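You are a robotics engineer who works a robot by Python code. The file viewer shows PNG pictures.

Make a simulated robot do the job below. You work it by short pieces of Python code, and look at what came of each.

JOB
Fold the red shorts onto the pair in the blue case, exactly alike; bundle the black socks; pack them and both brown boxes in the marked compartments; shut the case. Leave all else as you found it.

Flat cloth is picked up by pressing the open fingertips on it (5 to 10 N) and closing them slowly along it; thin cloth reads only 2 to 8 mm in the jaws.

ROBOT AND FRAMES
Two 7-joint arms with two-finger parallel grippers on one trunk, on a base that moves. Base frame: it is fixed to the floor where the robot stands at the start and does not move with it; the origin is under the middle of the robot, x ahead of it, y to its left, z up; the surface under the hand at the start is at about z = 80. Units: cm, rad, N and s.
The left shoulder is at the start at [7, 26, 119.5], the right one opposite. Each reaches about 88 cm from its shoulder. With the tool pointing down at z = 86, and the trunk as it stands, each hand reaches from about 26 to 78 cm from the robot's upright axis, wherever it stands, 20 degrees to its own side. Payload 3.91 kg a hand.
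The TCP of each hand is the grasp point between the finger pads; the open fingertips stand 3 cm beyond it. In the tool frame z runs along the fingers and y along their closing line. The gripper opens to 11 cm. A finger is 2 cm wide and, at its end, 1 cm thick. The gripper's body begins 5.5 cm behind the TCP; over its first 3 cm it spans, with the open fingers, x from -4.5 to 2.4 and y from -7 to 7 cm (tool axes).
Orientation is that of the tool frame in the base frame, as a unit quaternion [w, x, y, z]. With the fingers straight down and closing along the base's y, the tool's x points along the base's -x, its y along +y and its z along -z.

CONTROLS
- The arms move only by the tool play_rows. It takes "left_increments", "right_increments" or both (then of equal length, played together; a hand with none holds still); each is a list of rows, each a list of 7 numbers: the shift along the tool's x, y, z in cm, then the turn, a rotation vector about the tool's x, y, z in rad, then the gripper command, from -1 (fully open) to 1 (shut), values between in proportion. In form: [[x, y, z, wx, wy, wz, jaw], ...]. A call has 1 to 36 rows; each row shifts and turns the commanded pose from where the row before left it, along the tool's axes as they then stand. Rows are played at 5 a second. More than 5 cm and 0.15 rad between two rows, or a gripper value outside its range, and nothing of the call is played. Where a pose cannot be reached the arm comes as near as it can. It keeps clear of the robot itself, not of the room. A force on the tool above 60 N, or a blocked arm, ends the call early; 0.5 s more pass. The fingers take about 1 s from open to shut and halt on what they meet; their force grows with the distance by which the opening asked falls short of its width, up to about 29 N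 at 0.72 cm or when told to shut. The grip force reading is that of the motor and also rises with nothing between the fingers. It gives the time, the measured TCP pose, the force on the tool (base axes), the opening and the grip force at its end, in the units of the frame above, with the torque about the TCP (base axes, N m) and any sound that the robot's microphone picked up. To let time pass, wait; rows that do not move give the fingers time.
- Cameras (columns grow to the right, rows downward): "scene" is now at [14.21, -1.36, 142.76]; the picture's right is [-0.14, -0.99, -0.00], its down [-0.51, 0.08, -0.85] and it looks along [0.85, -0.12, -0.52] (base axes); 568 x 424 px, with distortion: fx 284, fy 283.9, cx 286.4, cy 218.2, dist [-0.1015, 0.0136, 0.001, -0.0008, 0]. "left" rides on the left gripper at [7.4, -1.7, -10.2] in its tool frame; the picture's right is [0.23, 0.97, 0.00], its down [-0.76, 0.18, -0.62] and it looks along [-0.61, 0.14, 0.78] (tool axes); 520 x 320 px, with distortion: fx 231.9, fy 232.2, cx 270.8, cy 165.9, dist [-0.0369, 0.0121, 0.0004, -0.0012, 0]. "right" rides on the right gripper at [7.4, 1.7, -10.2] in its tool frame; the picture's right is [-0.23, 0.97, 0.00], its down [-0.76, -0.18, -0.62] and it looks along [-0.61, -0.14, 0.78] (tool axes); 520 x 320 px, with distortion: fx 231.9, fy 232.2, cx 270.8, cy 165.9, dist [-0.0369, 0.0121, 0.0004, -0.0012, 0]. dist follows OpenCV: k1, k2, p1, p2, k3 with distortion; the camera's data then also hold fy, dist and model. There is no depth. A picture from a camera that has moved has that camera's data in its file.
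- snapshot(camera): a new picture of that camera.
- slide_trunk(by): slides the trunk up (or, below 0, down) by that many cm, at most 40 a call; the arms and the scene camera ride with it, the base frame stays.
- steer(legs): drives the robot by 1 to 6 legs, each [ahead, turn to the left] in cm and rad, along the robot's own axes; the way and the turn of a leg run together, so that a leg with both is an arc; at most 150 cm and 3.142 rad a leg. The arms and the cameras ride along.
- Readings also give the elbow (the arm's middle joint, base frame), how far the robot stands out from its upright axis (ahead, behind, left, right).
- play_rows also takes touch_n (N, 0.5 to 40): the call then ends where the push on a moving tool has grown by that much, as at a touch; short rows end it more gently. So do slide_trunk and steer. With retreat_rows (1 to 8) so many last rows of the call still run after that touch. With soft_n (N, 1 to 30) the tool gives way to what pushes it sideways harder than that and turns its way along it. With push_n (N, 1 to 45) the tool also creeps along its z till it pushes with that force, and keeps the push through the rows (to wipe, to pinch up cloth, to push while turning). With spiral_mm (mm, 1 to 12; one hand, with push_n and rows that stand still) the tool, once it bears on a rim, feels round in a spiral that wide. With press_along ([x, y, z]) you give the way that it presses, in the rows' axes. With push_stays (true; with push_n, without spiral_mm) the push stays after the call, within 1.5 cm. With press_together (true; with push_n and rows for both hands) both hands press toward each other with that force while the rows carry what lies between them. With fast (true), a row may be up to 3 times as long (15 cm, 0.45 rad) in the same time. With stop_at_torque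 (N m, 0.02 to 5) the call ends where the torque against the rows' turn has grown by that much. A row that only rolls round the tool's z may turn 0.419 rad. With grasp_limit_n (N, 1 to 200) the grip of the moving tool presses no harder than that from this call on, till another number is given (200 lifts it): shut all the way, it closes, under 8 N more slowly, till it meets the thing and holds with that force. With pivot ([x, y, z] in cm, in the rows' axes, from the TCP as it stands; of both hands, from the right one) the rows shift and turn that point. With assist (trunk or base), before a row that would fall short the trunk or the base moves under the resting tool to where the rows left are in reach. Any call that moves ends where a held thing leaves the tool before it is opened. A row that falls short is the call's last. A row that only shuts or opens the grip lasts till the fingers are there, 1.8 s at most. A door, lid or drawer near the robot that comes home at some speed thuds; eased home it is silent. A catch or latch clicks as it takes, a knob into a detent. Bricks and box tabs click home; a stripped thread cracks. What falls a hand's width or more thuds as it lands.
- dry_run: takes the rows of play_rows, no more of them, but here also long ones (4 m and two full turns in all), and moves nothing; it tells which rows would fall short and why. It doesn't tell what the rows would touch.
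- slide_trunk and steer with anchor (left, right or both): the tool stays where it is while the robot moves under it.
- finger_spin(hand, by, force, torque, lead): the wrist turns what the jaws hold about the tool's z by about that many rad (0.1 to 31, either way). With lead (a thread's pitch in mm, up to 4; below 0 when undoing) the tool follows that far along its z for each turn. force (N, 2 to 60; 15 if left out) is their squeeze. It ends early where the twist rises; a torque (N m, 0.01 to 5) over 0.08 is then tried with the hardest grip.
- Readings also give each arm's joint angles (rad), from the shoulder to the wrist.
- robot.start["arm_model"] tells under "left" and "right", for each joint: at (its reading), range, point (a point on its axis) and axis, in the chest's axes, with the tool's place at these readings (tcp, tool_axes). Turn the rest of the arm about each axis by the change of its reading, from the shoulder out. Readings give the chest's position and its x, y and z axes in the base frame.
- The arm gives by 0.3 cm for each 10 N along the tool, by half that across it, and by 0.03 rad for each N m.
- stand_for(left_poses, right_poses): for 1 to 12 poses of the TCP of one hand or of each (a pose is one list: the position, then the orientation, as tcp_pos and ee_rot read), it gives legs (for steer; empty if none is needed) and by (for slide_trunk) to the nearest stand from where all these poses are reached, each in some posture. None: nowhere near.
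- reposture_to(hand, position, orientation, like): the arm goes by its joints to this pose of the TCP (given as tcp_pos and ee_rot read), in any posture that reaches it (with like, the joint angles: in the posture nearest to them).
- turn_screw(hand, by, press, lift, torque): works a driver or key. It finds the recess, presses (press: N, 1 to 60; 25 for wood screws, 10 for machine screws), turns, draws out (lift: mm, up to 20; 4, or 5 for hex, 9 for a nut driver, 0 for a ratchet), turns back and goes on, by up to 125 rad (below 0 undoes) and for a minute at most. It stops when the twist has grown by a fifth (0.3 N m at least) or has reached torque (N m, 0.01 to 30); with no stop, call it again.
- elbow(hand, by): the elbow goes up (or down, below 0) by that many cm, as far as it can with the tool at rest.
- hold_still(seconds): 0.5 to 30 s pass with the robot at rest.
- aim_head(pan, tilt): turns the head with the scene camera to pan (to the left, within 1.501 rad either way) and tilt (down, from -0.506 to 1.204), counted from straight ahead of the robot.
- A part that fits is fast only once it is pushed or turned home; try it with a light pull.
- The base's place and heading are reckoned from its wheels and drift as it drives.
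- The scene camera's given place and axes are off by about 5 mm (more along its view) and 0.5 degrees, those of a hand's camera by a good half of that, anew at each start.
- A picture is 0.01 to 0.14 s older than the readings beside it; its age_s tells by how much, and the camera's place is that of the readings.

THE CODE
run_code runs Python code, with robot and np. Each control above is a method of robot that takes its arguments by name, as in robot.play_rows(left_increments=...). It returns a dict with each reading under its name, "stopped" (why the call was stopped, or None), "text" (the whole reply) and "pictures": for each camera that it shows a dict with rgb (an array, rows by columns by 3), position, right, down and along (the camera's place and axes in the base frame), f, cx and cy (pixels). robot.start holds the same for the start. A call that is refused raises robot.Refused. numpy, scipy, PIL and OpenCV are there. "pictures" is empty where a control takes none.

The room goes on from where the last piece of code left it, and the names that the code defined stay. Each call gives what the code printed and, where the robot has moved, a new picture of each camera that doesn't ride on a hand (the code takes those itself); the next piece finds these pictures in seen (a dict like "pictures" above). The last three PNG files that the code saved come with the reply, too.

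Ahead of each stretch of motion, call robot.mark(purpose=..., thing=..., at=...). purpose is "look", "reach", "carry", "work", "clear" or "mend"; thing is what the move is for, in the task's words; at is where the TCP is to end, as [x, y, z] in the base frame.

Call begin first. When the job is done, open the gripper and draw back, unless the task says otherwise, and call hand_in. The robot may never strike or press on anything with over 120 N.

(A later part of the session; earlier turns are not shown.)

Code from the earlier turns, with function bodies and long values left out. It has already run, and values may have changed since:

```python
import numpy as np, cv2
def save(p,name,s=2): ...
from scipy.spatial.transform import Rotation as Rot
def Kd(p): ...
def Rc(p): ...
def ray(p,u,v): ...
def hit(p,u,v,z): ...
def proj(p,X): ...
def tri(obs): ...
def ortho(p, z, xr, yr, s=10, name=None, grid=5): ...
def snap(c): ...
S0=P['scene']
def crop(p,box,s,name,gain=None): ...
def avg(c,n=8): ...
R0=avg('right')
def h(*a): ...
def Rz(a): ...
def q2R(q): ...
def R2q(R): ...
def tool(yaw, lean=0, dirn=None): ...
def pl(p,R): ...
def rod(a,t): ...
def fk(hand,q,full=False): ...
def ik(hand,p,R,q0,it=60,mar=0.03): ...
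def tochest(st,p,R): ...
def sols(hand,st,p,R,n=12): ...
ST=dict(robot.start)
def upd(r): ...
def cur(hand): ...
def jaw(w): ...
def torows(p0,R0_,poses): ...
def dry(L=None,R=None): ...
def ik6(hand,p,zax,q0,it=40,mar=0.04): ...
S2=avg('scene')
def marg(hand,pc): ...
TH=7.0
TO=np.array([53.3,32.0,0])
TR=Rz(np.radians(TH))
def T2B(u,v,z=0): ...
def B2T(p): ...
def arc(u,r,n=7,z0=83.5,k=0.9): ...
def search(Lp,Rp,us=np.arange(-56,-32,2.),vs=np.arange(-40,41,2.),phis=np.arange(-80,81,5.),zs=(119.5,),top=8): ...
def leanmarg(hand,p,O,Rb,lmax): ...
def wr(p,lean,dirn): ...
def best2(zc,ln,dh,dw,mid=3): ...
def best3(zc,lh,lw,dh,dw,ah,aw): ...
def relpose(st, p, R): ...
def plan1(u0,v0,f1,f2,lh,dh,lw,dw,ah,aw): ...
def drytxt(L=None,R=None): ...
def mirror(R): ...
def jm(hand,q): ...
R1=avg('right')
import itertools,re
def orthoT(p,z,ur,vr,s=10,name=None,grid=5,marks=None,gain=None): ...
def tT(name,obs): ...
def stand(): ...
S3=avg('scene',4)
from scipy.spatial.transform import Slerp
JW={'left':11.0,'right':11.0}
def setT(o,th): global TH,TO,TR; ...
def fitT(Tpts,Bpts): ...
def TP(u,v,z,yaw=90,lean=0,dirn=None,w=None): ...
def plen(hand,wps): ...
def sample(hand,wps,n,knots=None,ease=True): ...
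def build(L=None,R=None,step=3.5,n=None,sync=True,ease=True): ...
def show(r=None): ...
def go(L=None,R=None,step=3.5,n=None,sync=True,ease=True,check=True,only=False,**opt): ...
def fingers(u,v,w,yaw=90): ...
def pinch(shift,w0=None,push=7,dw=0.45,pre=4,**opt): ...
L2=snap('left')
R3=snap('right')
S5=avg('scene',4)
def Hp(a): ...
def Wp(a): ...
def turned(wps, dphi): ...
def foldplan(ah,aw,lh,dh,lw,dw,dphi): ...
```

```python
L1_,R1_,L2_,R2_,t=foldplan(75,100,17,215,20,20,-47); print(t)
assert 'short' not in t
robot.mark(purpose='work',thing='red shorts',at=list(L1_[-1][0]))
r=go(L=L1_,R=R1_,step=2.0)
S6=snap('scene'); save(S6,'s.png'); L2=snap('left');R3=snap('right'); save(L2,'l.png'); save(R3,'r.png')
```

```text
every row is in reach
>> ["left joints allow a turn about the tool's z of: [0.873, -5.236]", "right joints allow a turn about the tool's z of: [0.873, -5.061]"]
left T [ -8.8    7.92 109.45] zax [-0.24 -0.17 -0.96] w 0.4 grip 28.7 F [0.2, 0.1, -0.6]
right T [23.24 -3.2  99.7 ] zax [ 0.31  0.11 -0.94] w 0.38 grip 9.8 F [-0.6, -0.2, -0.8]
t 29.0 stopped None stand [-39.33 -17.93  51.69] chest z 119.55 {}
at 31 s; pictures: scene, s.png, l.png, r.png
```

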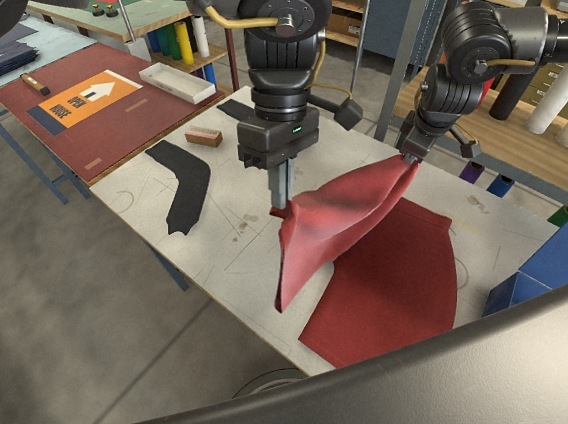

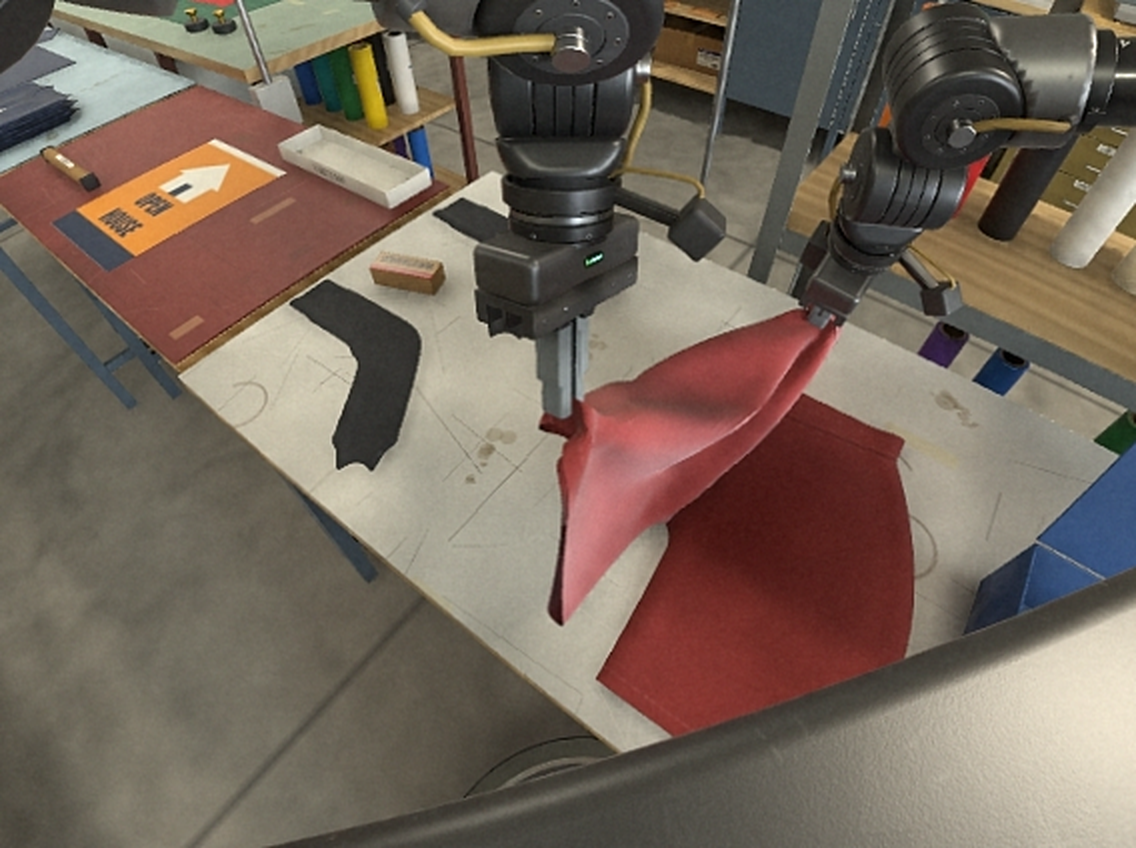

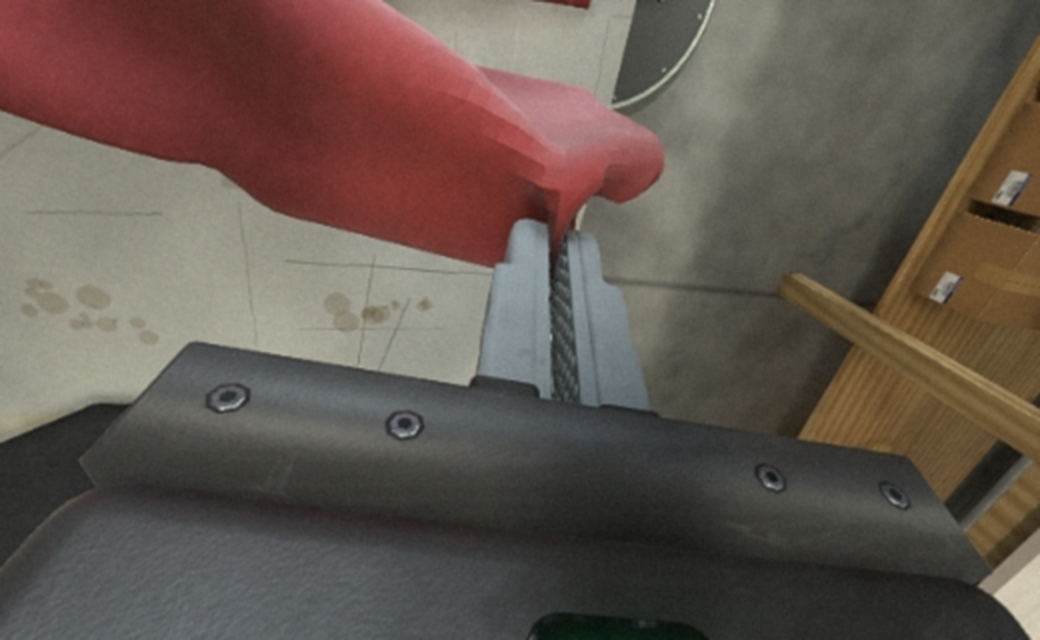

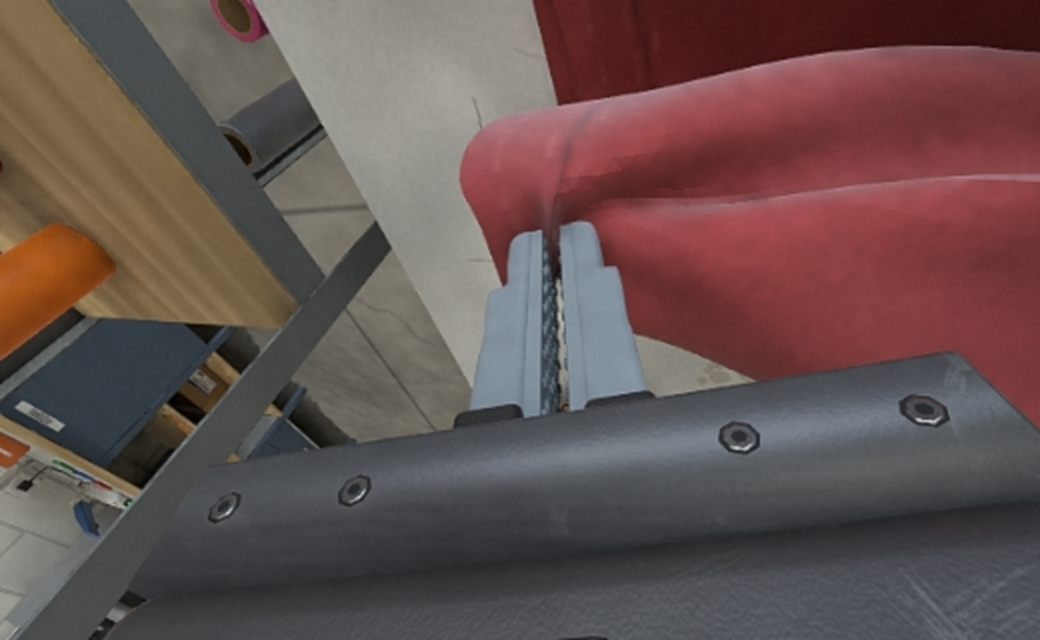

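```python
T0=(np.array([53.3,32.,0]),Rz(np.radians(7.)))
def hitv(p,u,v,vv,fr=None):
    o_,R_=fr or (TO,TR); o=R_.T@(np.array(p['position'])-o_); w=R_.T@ray(p,u,v); return o+w*(vv-o[1])/w[1]
crop(S0,(380,120,440,160),14,'a.png'); crop(S0,(215,130,275,170),14,'b.png')
print('S0 right edge',[hitv(S0,u/2-.25,v/2-.25,-83.4,T0) for u,v in((820,488),(823,380),(826,280),(830,270))])
print('S3 left edge',[hitv(S3,u/2-.25,v/2-.25,-33.0) for u,v in((1037,541),(1136,430))])
print('S2 right edge',[hitv(S2,u/2-.25,v/2-.25,-83.4,T0) for u,v in((1122,203),)])
print('R1 right edge',[hitv(R1,u/2-.25,v/2-.25,-83.4,T0) for u,v in((124,375),(0,553))])
print('R0 left edge',[hitv(R0,u/2-.25,v/2-.25,-33,T0) for u,v in((940,261),(1038,385))])
print('S0 TL',[hitv(S0,u/2-.25,v/2-.25,-33,T0) for u,v in((463,297),(467,306))])
```

```text
S0 right edge [array([ 13.87, -83.4 ,  91.37]), array([ 18.98, -83.4 , 107.42]), array([ 22.95, -83.4 , 121.24]), array([ 22.55, -83.4 , 122.78])]
S3 left edge [array([ 16.17, -33.  ,  90.09]), array([ 22.03, -33.  , 102.75])]
S2 right edge [array([ 14.89, -83.4 ,  90.38])]
R1 right edge [array([ 13.94, -83.4 ,  91.14]), array([ 17.74, -83.4 , 104.13])]
R0 left edge [array([ 15.63, -33.  ,  91.63]), array([ 20.23, -33.  , 105.51])]
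S0 TL [array([ 22.93, -33.  , 122.56]), array([ 18.11, -33.  , 122.99])]
at 31 s; pictures: a.png, b.png
```

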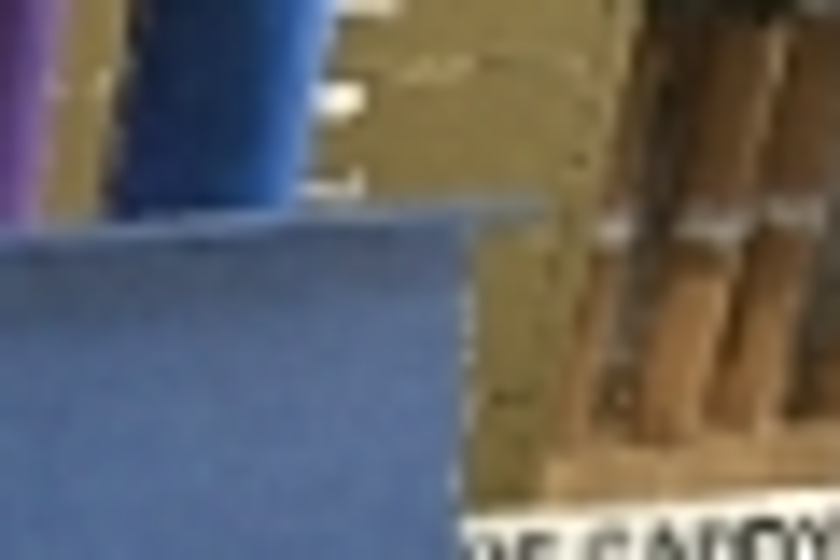

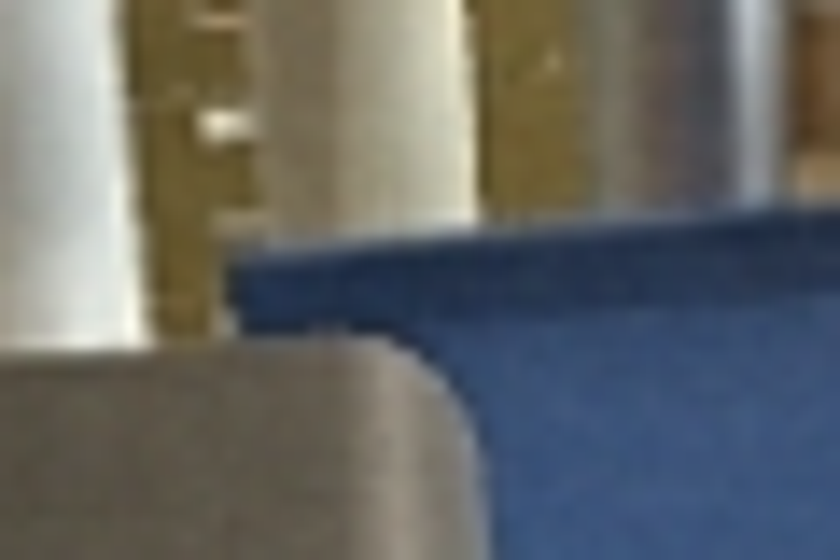

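```python
def chest():
    return np.array(ST['chest position'],float),np.array(ST['chest axes'],float).T
LIDA=108.
def lidpts(a=None):
    a=np.radians(LIDA if a is None else a); d=np.array([-np.cos(a),0,np.sin(a)]); nrm=np.array([-np.sin(a),0,-np.cos(a)])
    pts=[np.array([14.8,v,90.5])+d*s for v in np.linspace(-33,-83.4,26) for s in np.linspace(0,32.3,17)]
    pts+=[np.array([14.8,v,90.5])+d*32.3+nrm*3 for v in np.linspace(-33,-83.4,26)]
    return np.array(pts)
def segd(Pn,a,b):
    t=np.clip((Pn-a)@(b-a)/((b-a)@(b-a)),0,1); return np.linalg.norm(Pn-(a+t[:,None]*(b-a)),axis=1).min()
def armclear(hand,wps,dphis=None,q0=None,verbose=True):
    c,Rc_=chest(); q=np.array(ST[hand+'_joint angles'] if q0 is None else q0); out=[]; LP=lidpts()
    for i,(p,R,w) in enumerate(wps):
        Rb=Rz(np.radians(dphis[i] if dphis is not None else 0))@Rc_
        q,ep,er=ik(hand,Rb.T@(p-c),Rb.T@R,q)
        pp,RR,P_,A_=fk(hand,q,True); J=np.array([B2T(c+Rb@x) for x in list(P_[[1,3,4,5]])+[pp-8*RR[:,2],pp+RR@[7.4,0,-10.2]]])
        d=[segd(LP,J[k],J[k+1]) for k in range(4)]+[np.linalg.norm(LP-J[5],axis=1).min()]
        out.append(d)
        if verbose: print(round(ep,1),'elbow',J[1],'wrist',J[3],'dist',np.array(d))
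    return np.array(out).min(0)
print(B2T(ST['right_elbow']),B2T(ST['left_elbow']))
def ph2(hv,wv,lh,dh,lw,dw,hz=86.3,wz=86.3):
    L=[];R=[]; pl_,Rl=cur('left'); pr_,Rr=cur('right'); a=B2T(pl_); b=B2T(pr_)
    sl=Slerp([0,1],Rot.from_matrix([Rl,TR@tool(90,lh,dh)])); sr=Slerp([0,1],Rot.from_matrix([Rr,TR@tool(90,lw,dw)]))
    for t,hp in zip((.2,.4,.6,.8,1),([-9,0,109.5],[-10,-8,107.3],[-11,-15,102.5],[-11.8,-21,95],[-12.2,hv,hz])):
        L.append((T2B(*hp),sl(t).as_matrix(),None))
        s=np.sin(t*np.pi/2); R.append((T2B(b[0],b[1]+(wv-b[1])*s,wz+(b[2]-wz)*np.cos(t*np.pi/2)),sr(t).as_matrix(),None))
    return L,R
hl=cur('left')+(None,); hr=cur('right')+(None,)
for dphi,(lh,dh),(lw,dw) in itertools.product((-44,-50),((0,200),(15,180),(20,150)),((20,20),(30,55),(40,65))):
    L,R=ph2(-24,-13,lh,dh,lw,dw)
    Lt=[turned([hl],dphi*t)[0] for t in(.25,.5,.75,1)]+turned(L,dphi); Rt=[turned([hr],dphi*t)[0] for t in(.25,.5,.75,1)]+turned(R,dphi)
    print(dphi,lh,dh,lw,dw,armclear('right',[hr]*4+R,[dphi*t for t in(.25,.5,.75,1)]+[dphi]*5,verbose=False),drytxt([x[:2] for x in Lt],[x[:2] for x in Rt])[:130])
armclear('right',[hr]*4+R,[dphi*t for t in(.25,.5,.75,1)]+[dphi]*5)
```

```text
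[ 21.93 -27.52 131.  ] [-27.04  20.08 139.4 ]
-44 0 200 20 20 [11.29 11.32 17.73 17.9  12.03] every row is in reach
-44 0 200 30 55 [11.29  7.55  9.69 12.27 10.49] every row is in reach
-44 0 200 40 65 [11.29  4.59  5.04  8.97 10.03] every row is in reach
-44 15 180 20 20 [11.29 11.32 17.73 17.9  12.03] every row is in reach
-44 15 180 30 55 [11.29  7.55  9.69 12.27 10.49] every row is in reach
-44 15 180 40 65 [11.29  4.59  5.04  8.97 10.03] every row is in reach
-44 20 150 20 20 [11.29 11.32 17.73 17.9  12.03] left hand would fall short: row 9 (row 9: joint 2, 5 at its end (1 is at the shoulder); short by 1.8 cm and 0.017 rad; the last po
-44 20 150 30 55 [11.29  7.55  9.69 12.27 10.49] left hand would fall short: row 9 (row 9: joint 2, 5 at its end (1 is at the shoulder); short by 1.8 cm and 0.017 rad; the last po
-44 20 150 40 65 [11.29  4.59  5.04  8.97 10.03] left hand would fall short: row 9 (row 9: joint 2, 5 at its end (1 is at the shoulder); short by 1.8 cm and 0.017 rad; the last po
-50 0 200 20 20 [11.44 11.45 16.99 17.9  12.03] every row is in reach
-50 0 200 30 55 [11.44  7.29  9.09 12.27 10.49] every row is in reach
-50 0 200 40 65 [11.44  4.41  4.74  8.97 10.03] every row is in reach
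-50 15 180 20 20 [11.44 11.45 16.99 17.9  12.03] every row is in reach
-50 15 180 30 55 [11.44  7.29  9.09 12.27 10.49] every row is in reach
-50 15 180 40 65 [11.44  4.41  4.74  8.97 10.03] every row is in reach
-50 20 150 20 20 [11.44 11.45 16.99 17.9  12.03] every row is in reach
-50 20 150 30 55 [11.44  7.29  9.09 12.27 10.49] every row is in reach
-50 20 150 40 65 [11.44  4.41  4.74  8.97 10.03] every row is in reach
0.0 elbow [ 18.37 -28.22 131.92] wrist [ 17.27  -5.35 117.61] dist [11.44 11.45 27.84 28.3  21.31]
0.0 elbow [ 13.77 -28.66 131.53] wrist [ 17.27  -5.35 117.61] dist [13.17 13.17 27.78 28.3  21.31]
0.0 elbow [  8.13 -28.16 130.31] wrist [ 17.27  -5.35 117.61] dist [16.75 16.72 27.91 28.3  21.31]
0.1 elbow [  2.02 -26.02 124.82] wrist [ 17.2   -5.45 117.59] dist [21.27 20.72 27.76 28.21 21.22]
0.0 elbow [  4.99 -33.04 123.89] wrist [ 17.37 -10.28 116.65] dist [17.02 15.2  21.89 23.42 17.39]
0.0 elbow [  6.41 -38.91 121.5 ] wrist [ 17.5  -14.87 114.26] dist [15.53 11.65 16.41 18.76 13.91]
0.0 elbow [  6.73 -43.64 118.19] wrist [ 17.66 -18.84 110.62] dist [15.72 10.25 12.36 14.58 11.33]
0.0 elbow [  6.23 -47.09 114.33] wrist [ 17.85 -21.96 106.02] dist [15.52  7.22  8.08 11.21 10.03]
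0.0 elbow [  5.21 -49.01 110.32] wrist [ 18.07 -24.06 100.86] dist [15.25  4.41  4.74  8.97 10.23]
at 31 s; pictures: scene
```

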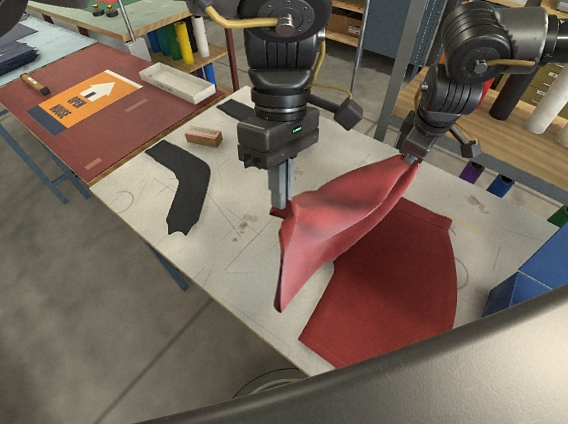

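```python
robot.mark(purpose='work',thing='red shorts',at=list(cur('left')[0]))
r=upd(robot.steer(legs=[[0,-0.83]],anchor='both')); show(r)
print(B2T(ST['right_elbow']),B2T(ST['left_elbow']),ST['left_joint angles'],ST['right_joint angles'])
r=upd(robot.aim_head(pan=0.1,tilt=0.95))
S7=avg('scene',4); save(S7,'s.png'); orthoT(S7,80.5,(-28,45),(-45,60),10,'o2.png')
```

```text
left T [ -8.45   7.59 109.4 ] zax [-0.24 -0.17 -0.96] w 0.4 grip 29.0 F [0.4, 0.0, -0.5]
right T [23.48 -4.06 99.68] zax [ 0.32  0.11 -0.94] w 0.38 grip 9.5 F [-0.7, -0.1, -0.5]
t 39.0 stopped None stand [-39.16 -17.66   3.16] chest z 119.62 {}
[  2.59 -27.08 128.6 ] [-11.6   35.55 134.9 ] [2.162, 0.82, -1.693, 2.44, -1.237, 0.735, -1.464] [1.869, -0.314, -2.033, 0.972, -1.08, 0.244, 1.449]
at 41 s; pictures: scene, s.png, o2.png
```

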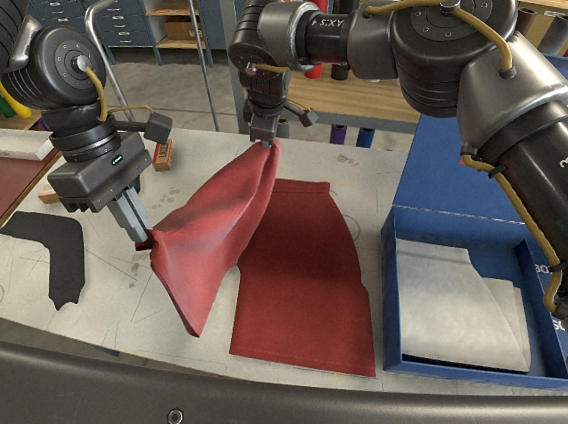

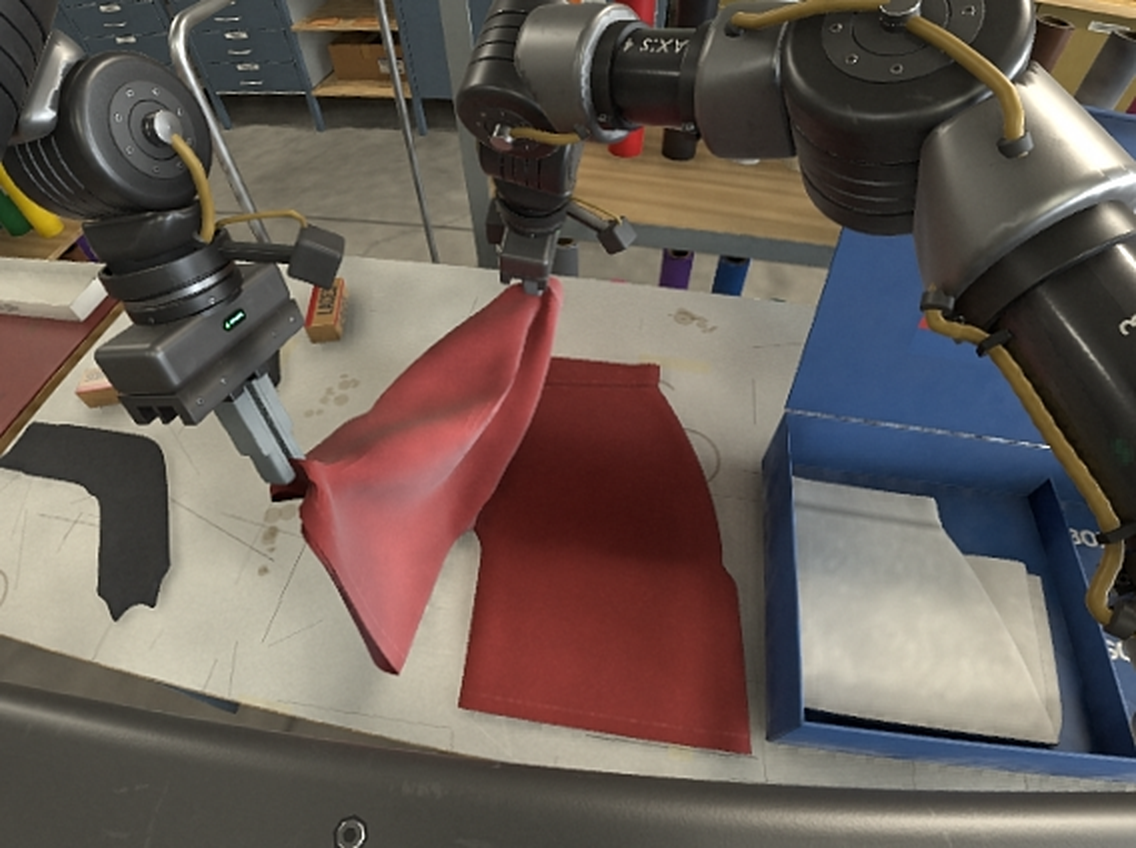

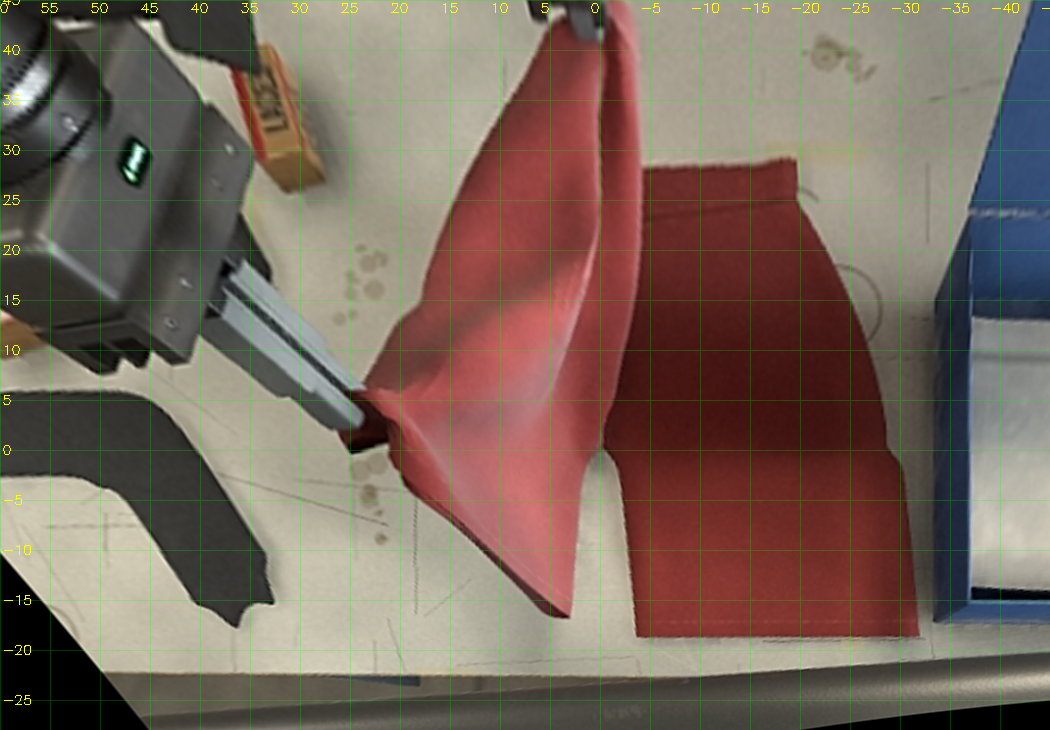

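```python
setT(T2B(0,-0.35),TH-0.4)
L,R=ph2(-23,-12.5,12,170,25,40,hz=88.5,wz=88)
L[3]=(T2B(-11.8,-20,96),L[3][1],None)
go(L=L,R=R,step=2.0,only=True)
print(armclear('right',R,verbose=False))
robot.mark(purpose='work',thing='red shorts',at=list(L[-1][0]))
r=go(L=L,R=R,step=2.0)
S8=avg('scene',4); save(S8,'s.png'); L2=snap('left');R3=snap('right'); save(L2,'l.png'); save(R3,'r.png')
```

```text
21 rows: every row is in reach
[14.4  11.41 14.41 15.5  11.34]
>> ["left joints allow a turn about the tool's z of: [2.094, -4.014]", "right joints allow a turn about the tool's z of: [2.094, -4.712]"]
left T [-12.11 -23.04  88.43] zax [-0.2   0.03 -0.98] w 0.4 grip 29.3 F [3.3, 1.6, -0.1]
right T [ 23.41 -12.6   87.99] zax [ 0.32  0.27 -0.91] w 0.4 grip 10.0 F [-3.1, -1.9, -0.4]
t 45.2 stopped None stand [-39.04 -17.58   3.68] chest z 119.86 {}
at 45 s; pictures: scene, s.png, l.png, r.png
```

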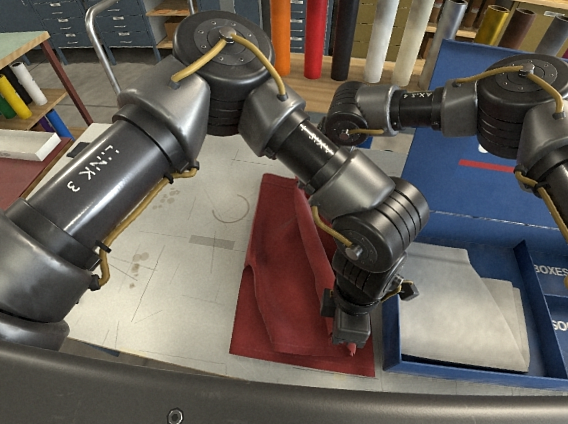

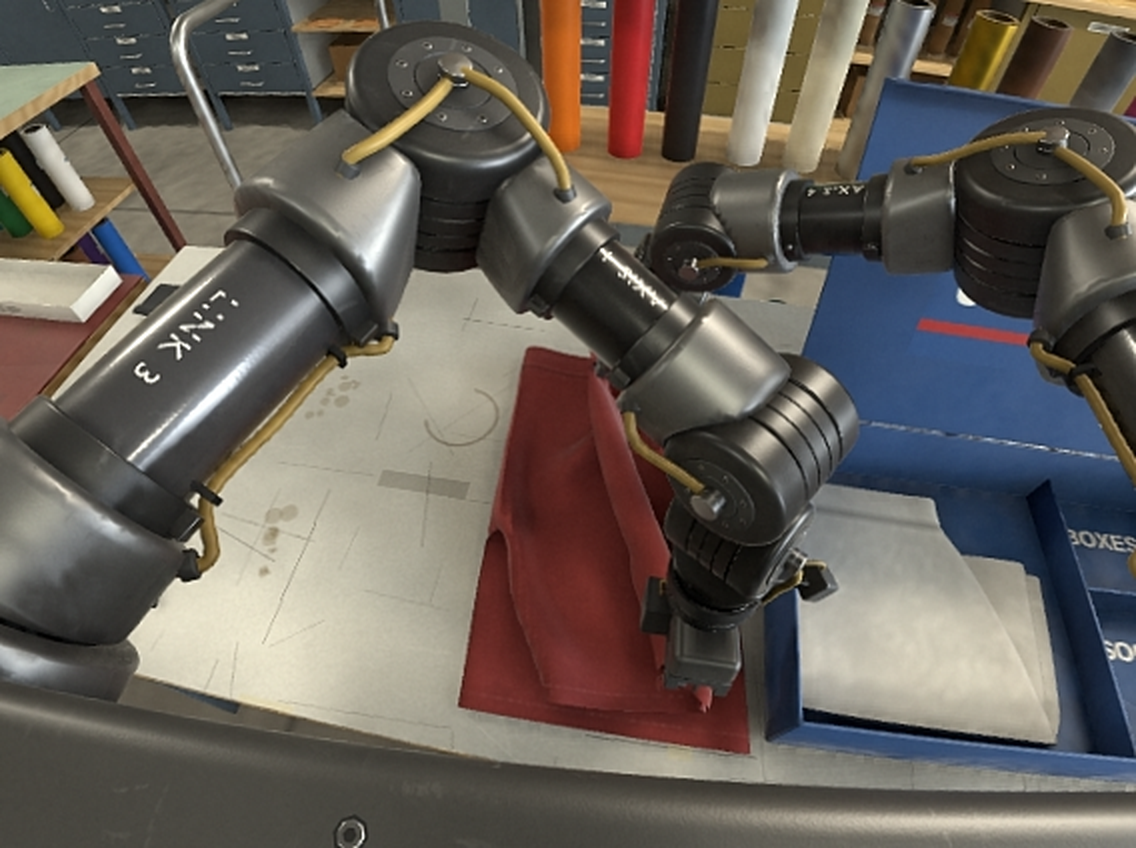

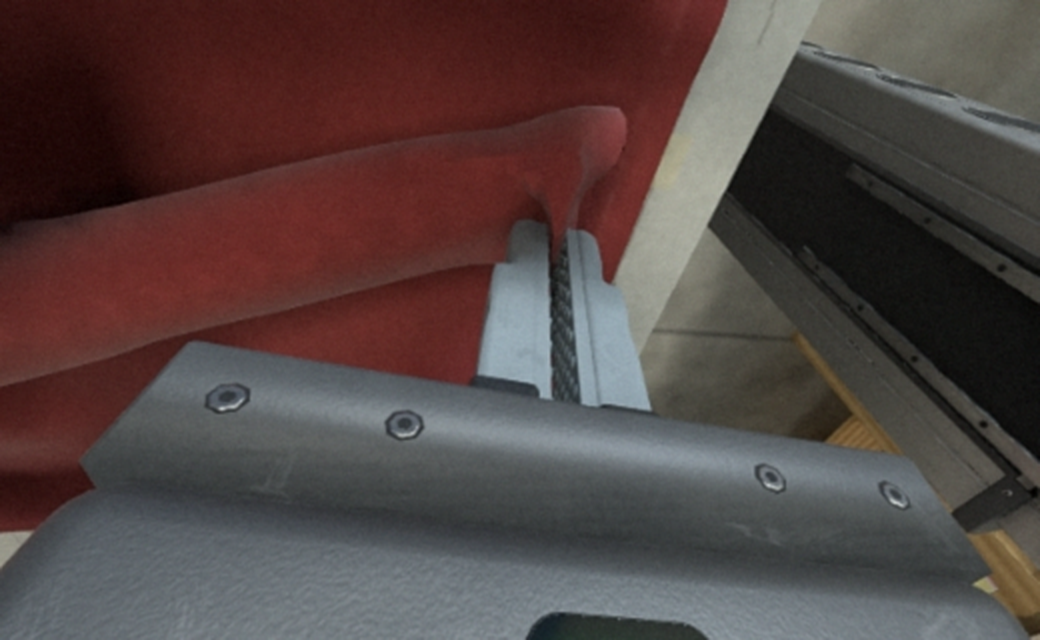

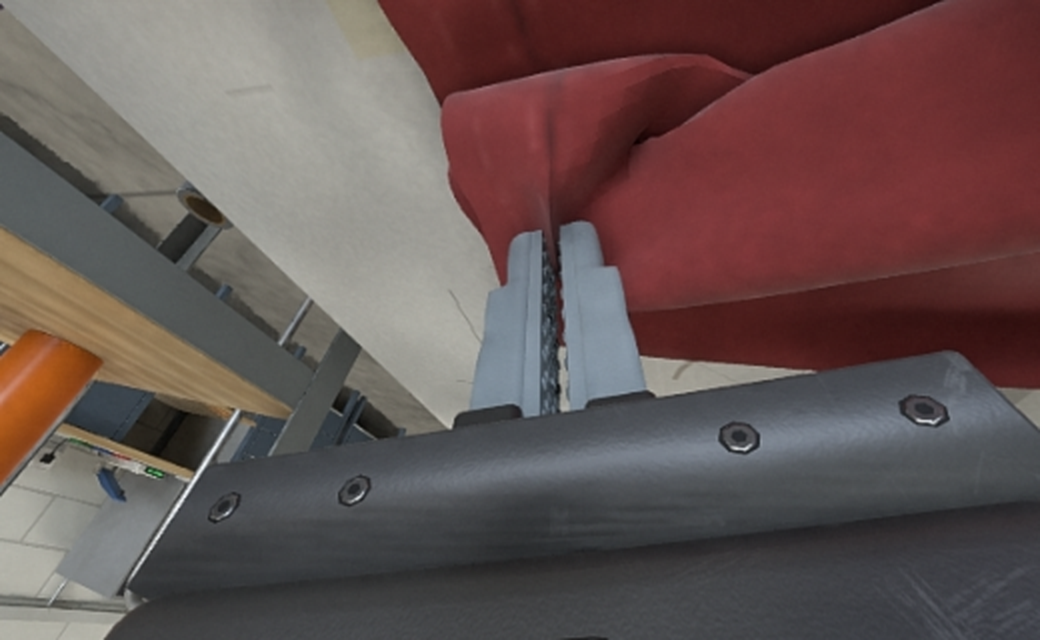

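```python
S8=avg('scene',10)
orthoT(S8,81.2,(-24,34),(-38,10),17,'o2.png',gain=(10,170))
crop(S8,(215,240,345,380),7,'s.png',(10,150))
L2=avg('left',6); crop(L2,(0,0,400,280),2.8,'l.png',(10,150))
```

```text
at 45 s; pictures: o2.png, s.png, l.png
```

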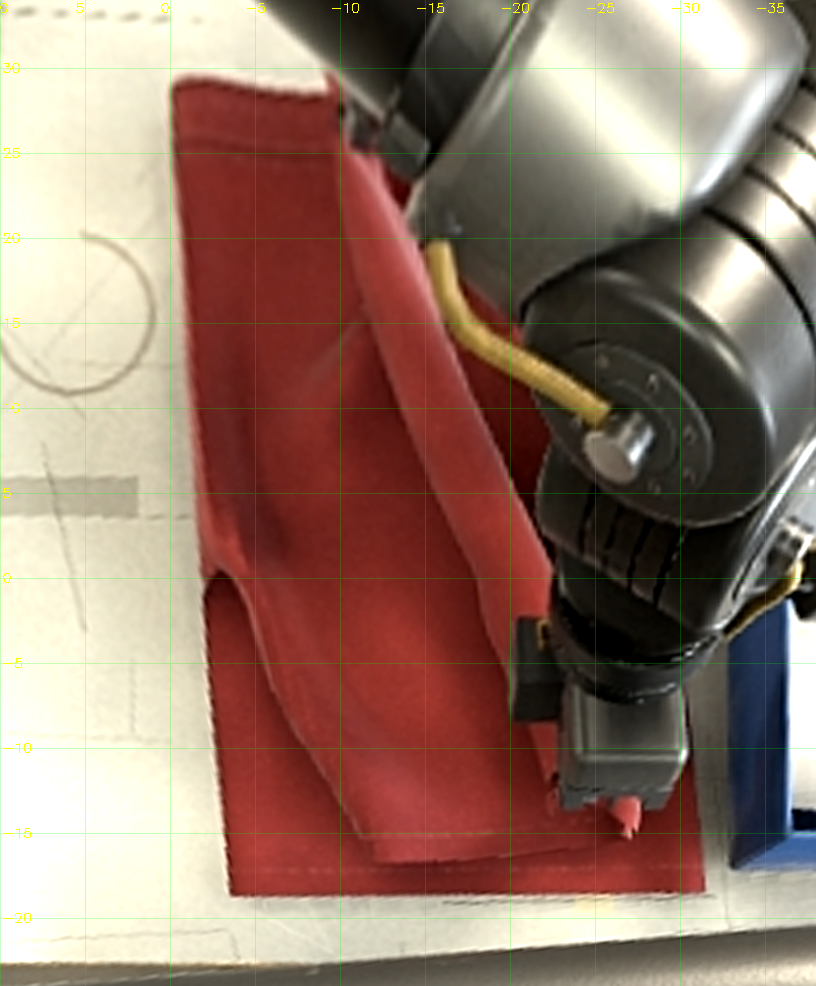

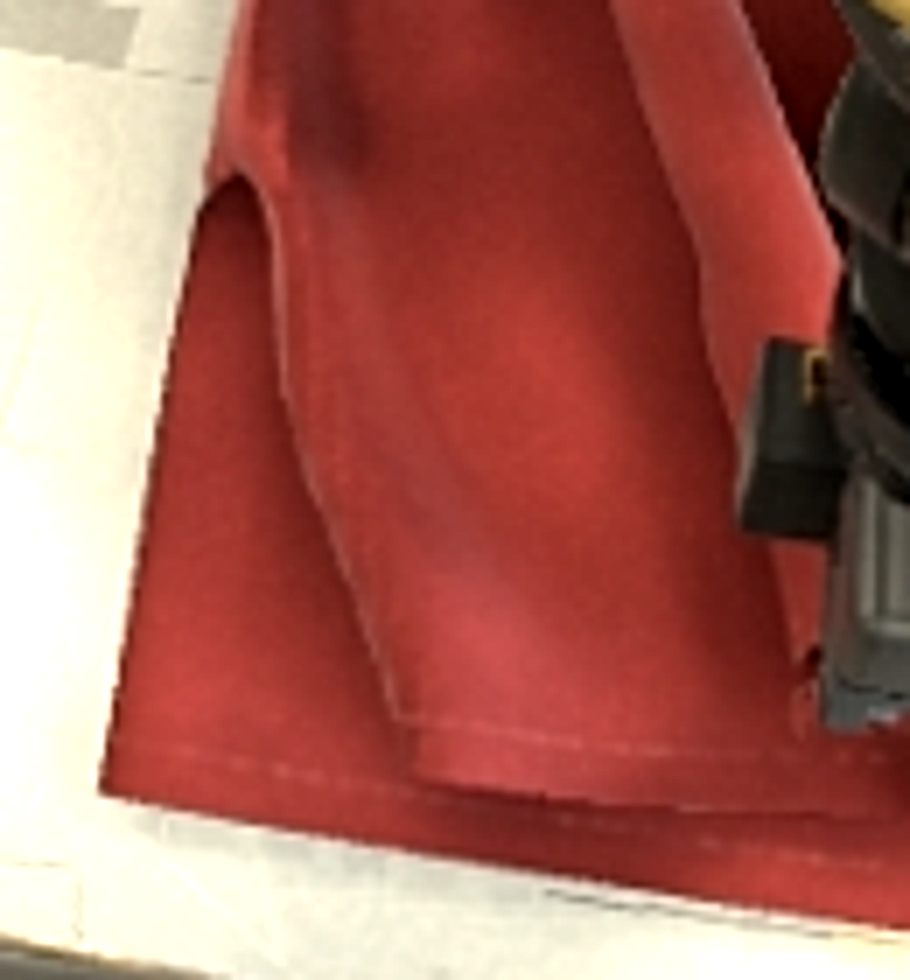

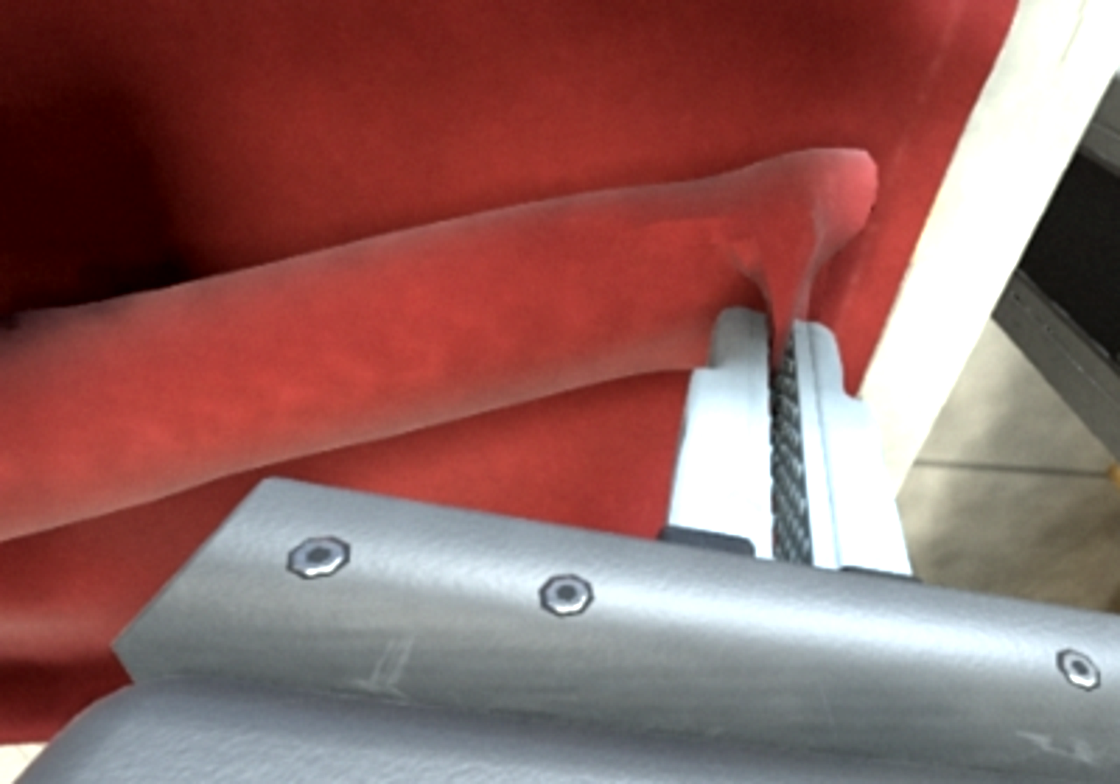

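```python
Lup=[TP(-11,-17,98,90,14,190),TP(-10,-8,108,90,17,205),TP(-9.5,1,111.3,90,17,215)]
Rup=[TP(22.8,-11,93,90,23,35),TP(22.8,-7,97.5,90,21,28),TP(22.8,-4.5,99.3,90,20,20)]
go(L=Lup,R=Rup,step=2.0,only=True); print(armclear('right',Rup,verbose=False))
robot.mark(purpose='mend',thing='red shorts',at=list(Lup[-1][0]))
r=go(L=Lup,R=Rup,step=2.0)
S9=avg('scene',6); save(S9,'s.png'); L2=snap('left');R3=snap('right'); save(L2,'l.png')
orthoT(S9,81.0,(-24,34),(-38,20),15,'o2.png',gain=(10,200))
```

```text
18 rows: every row is in reach
[15.27 12.34 18.05 18.28 12.64]
>> ["left joints allow a turn about the tool's z of: [1.745, -4.189]", "right joints allow a turn about the tool's z of: [1.745, -1.92]"]
left T [ -9.34   0.86 111.43] zax [-0.25 -0.16 -0.96] w 0.4 grip 29.7 F [0.4, 0.3, -0.7]
right T [22.94 -4.52 99.31] zax [ 0.32  0.12 -0.94] w 0.38 grip 9.6 F [-0.7, -0.4, -0.5]
t 49.5 stopped None stand [-39.05 -17.58   3.68] chest z 119.62 {}
at 52 s; pictures: scene, s.png, l.png, o2.png
```

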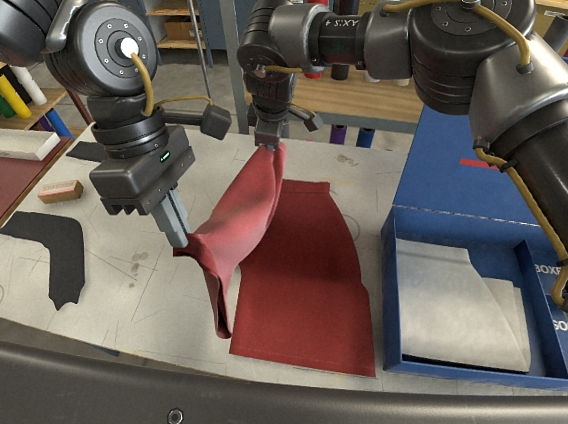

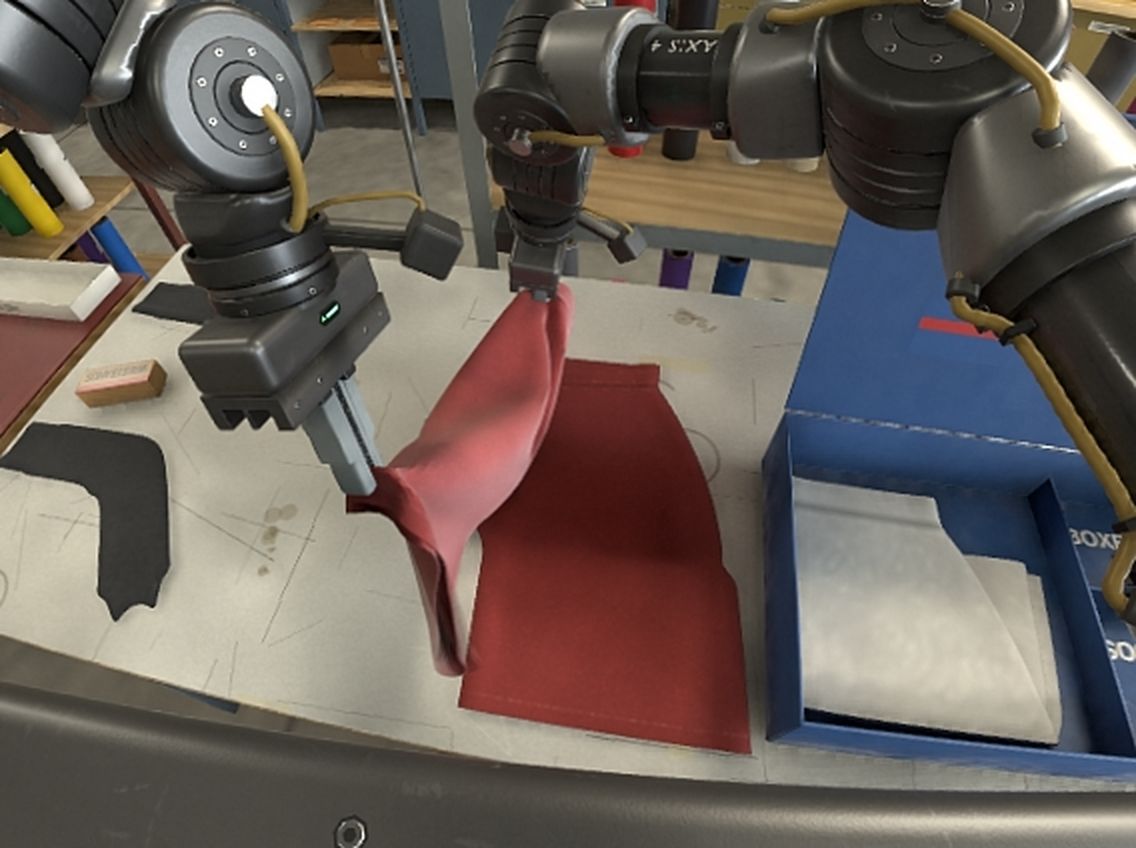

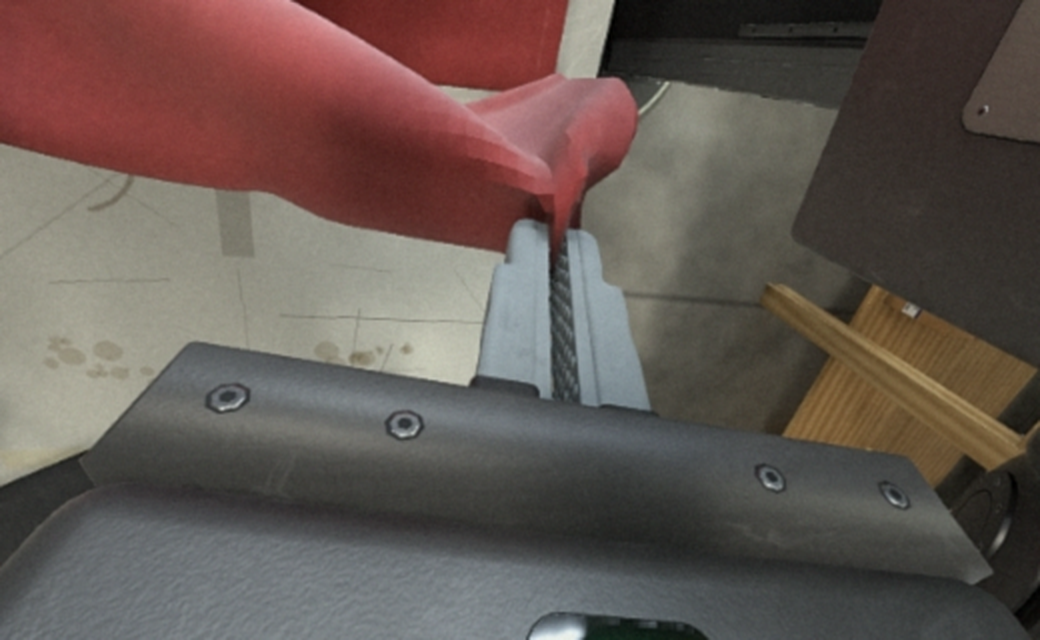

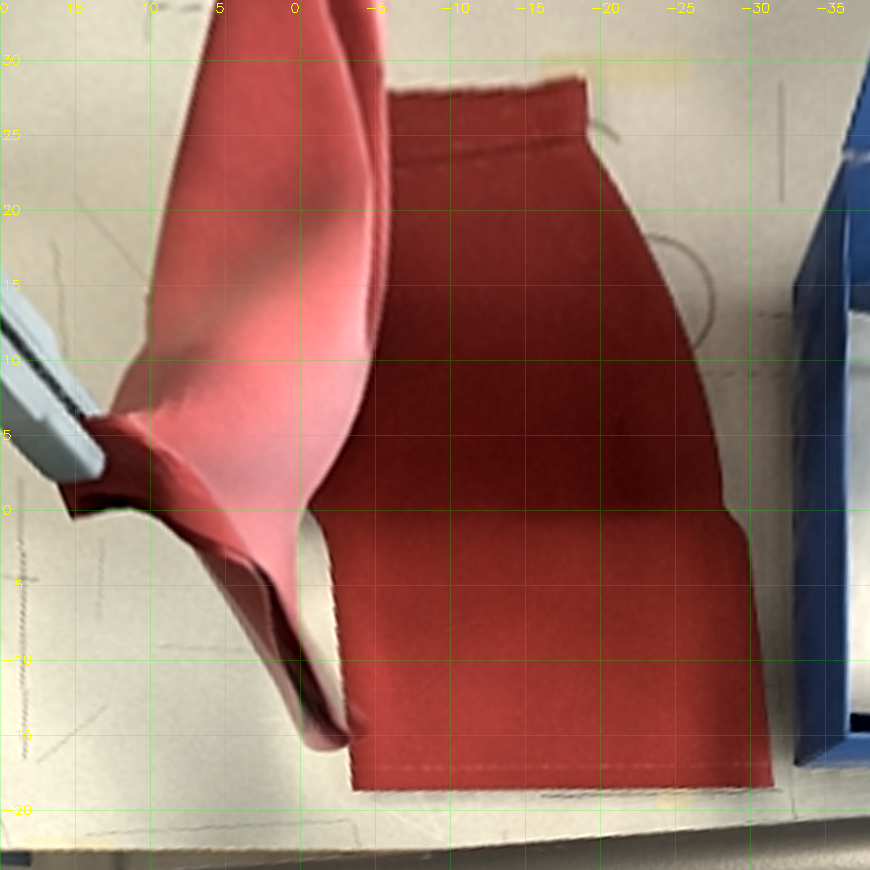

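```python
S9=avg('scene',12); crop(S9,(165,225,275,365),7,'s.png',(10,220))
R3=avg('right',4); save(R3,'r.png')
L2=avg('left',6); crop(L2,(180,0,360,130),6,'l.png',(10,220))
```

```text
at 52 s; pictures: s.png, r.png, l.png
```

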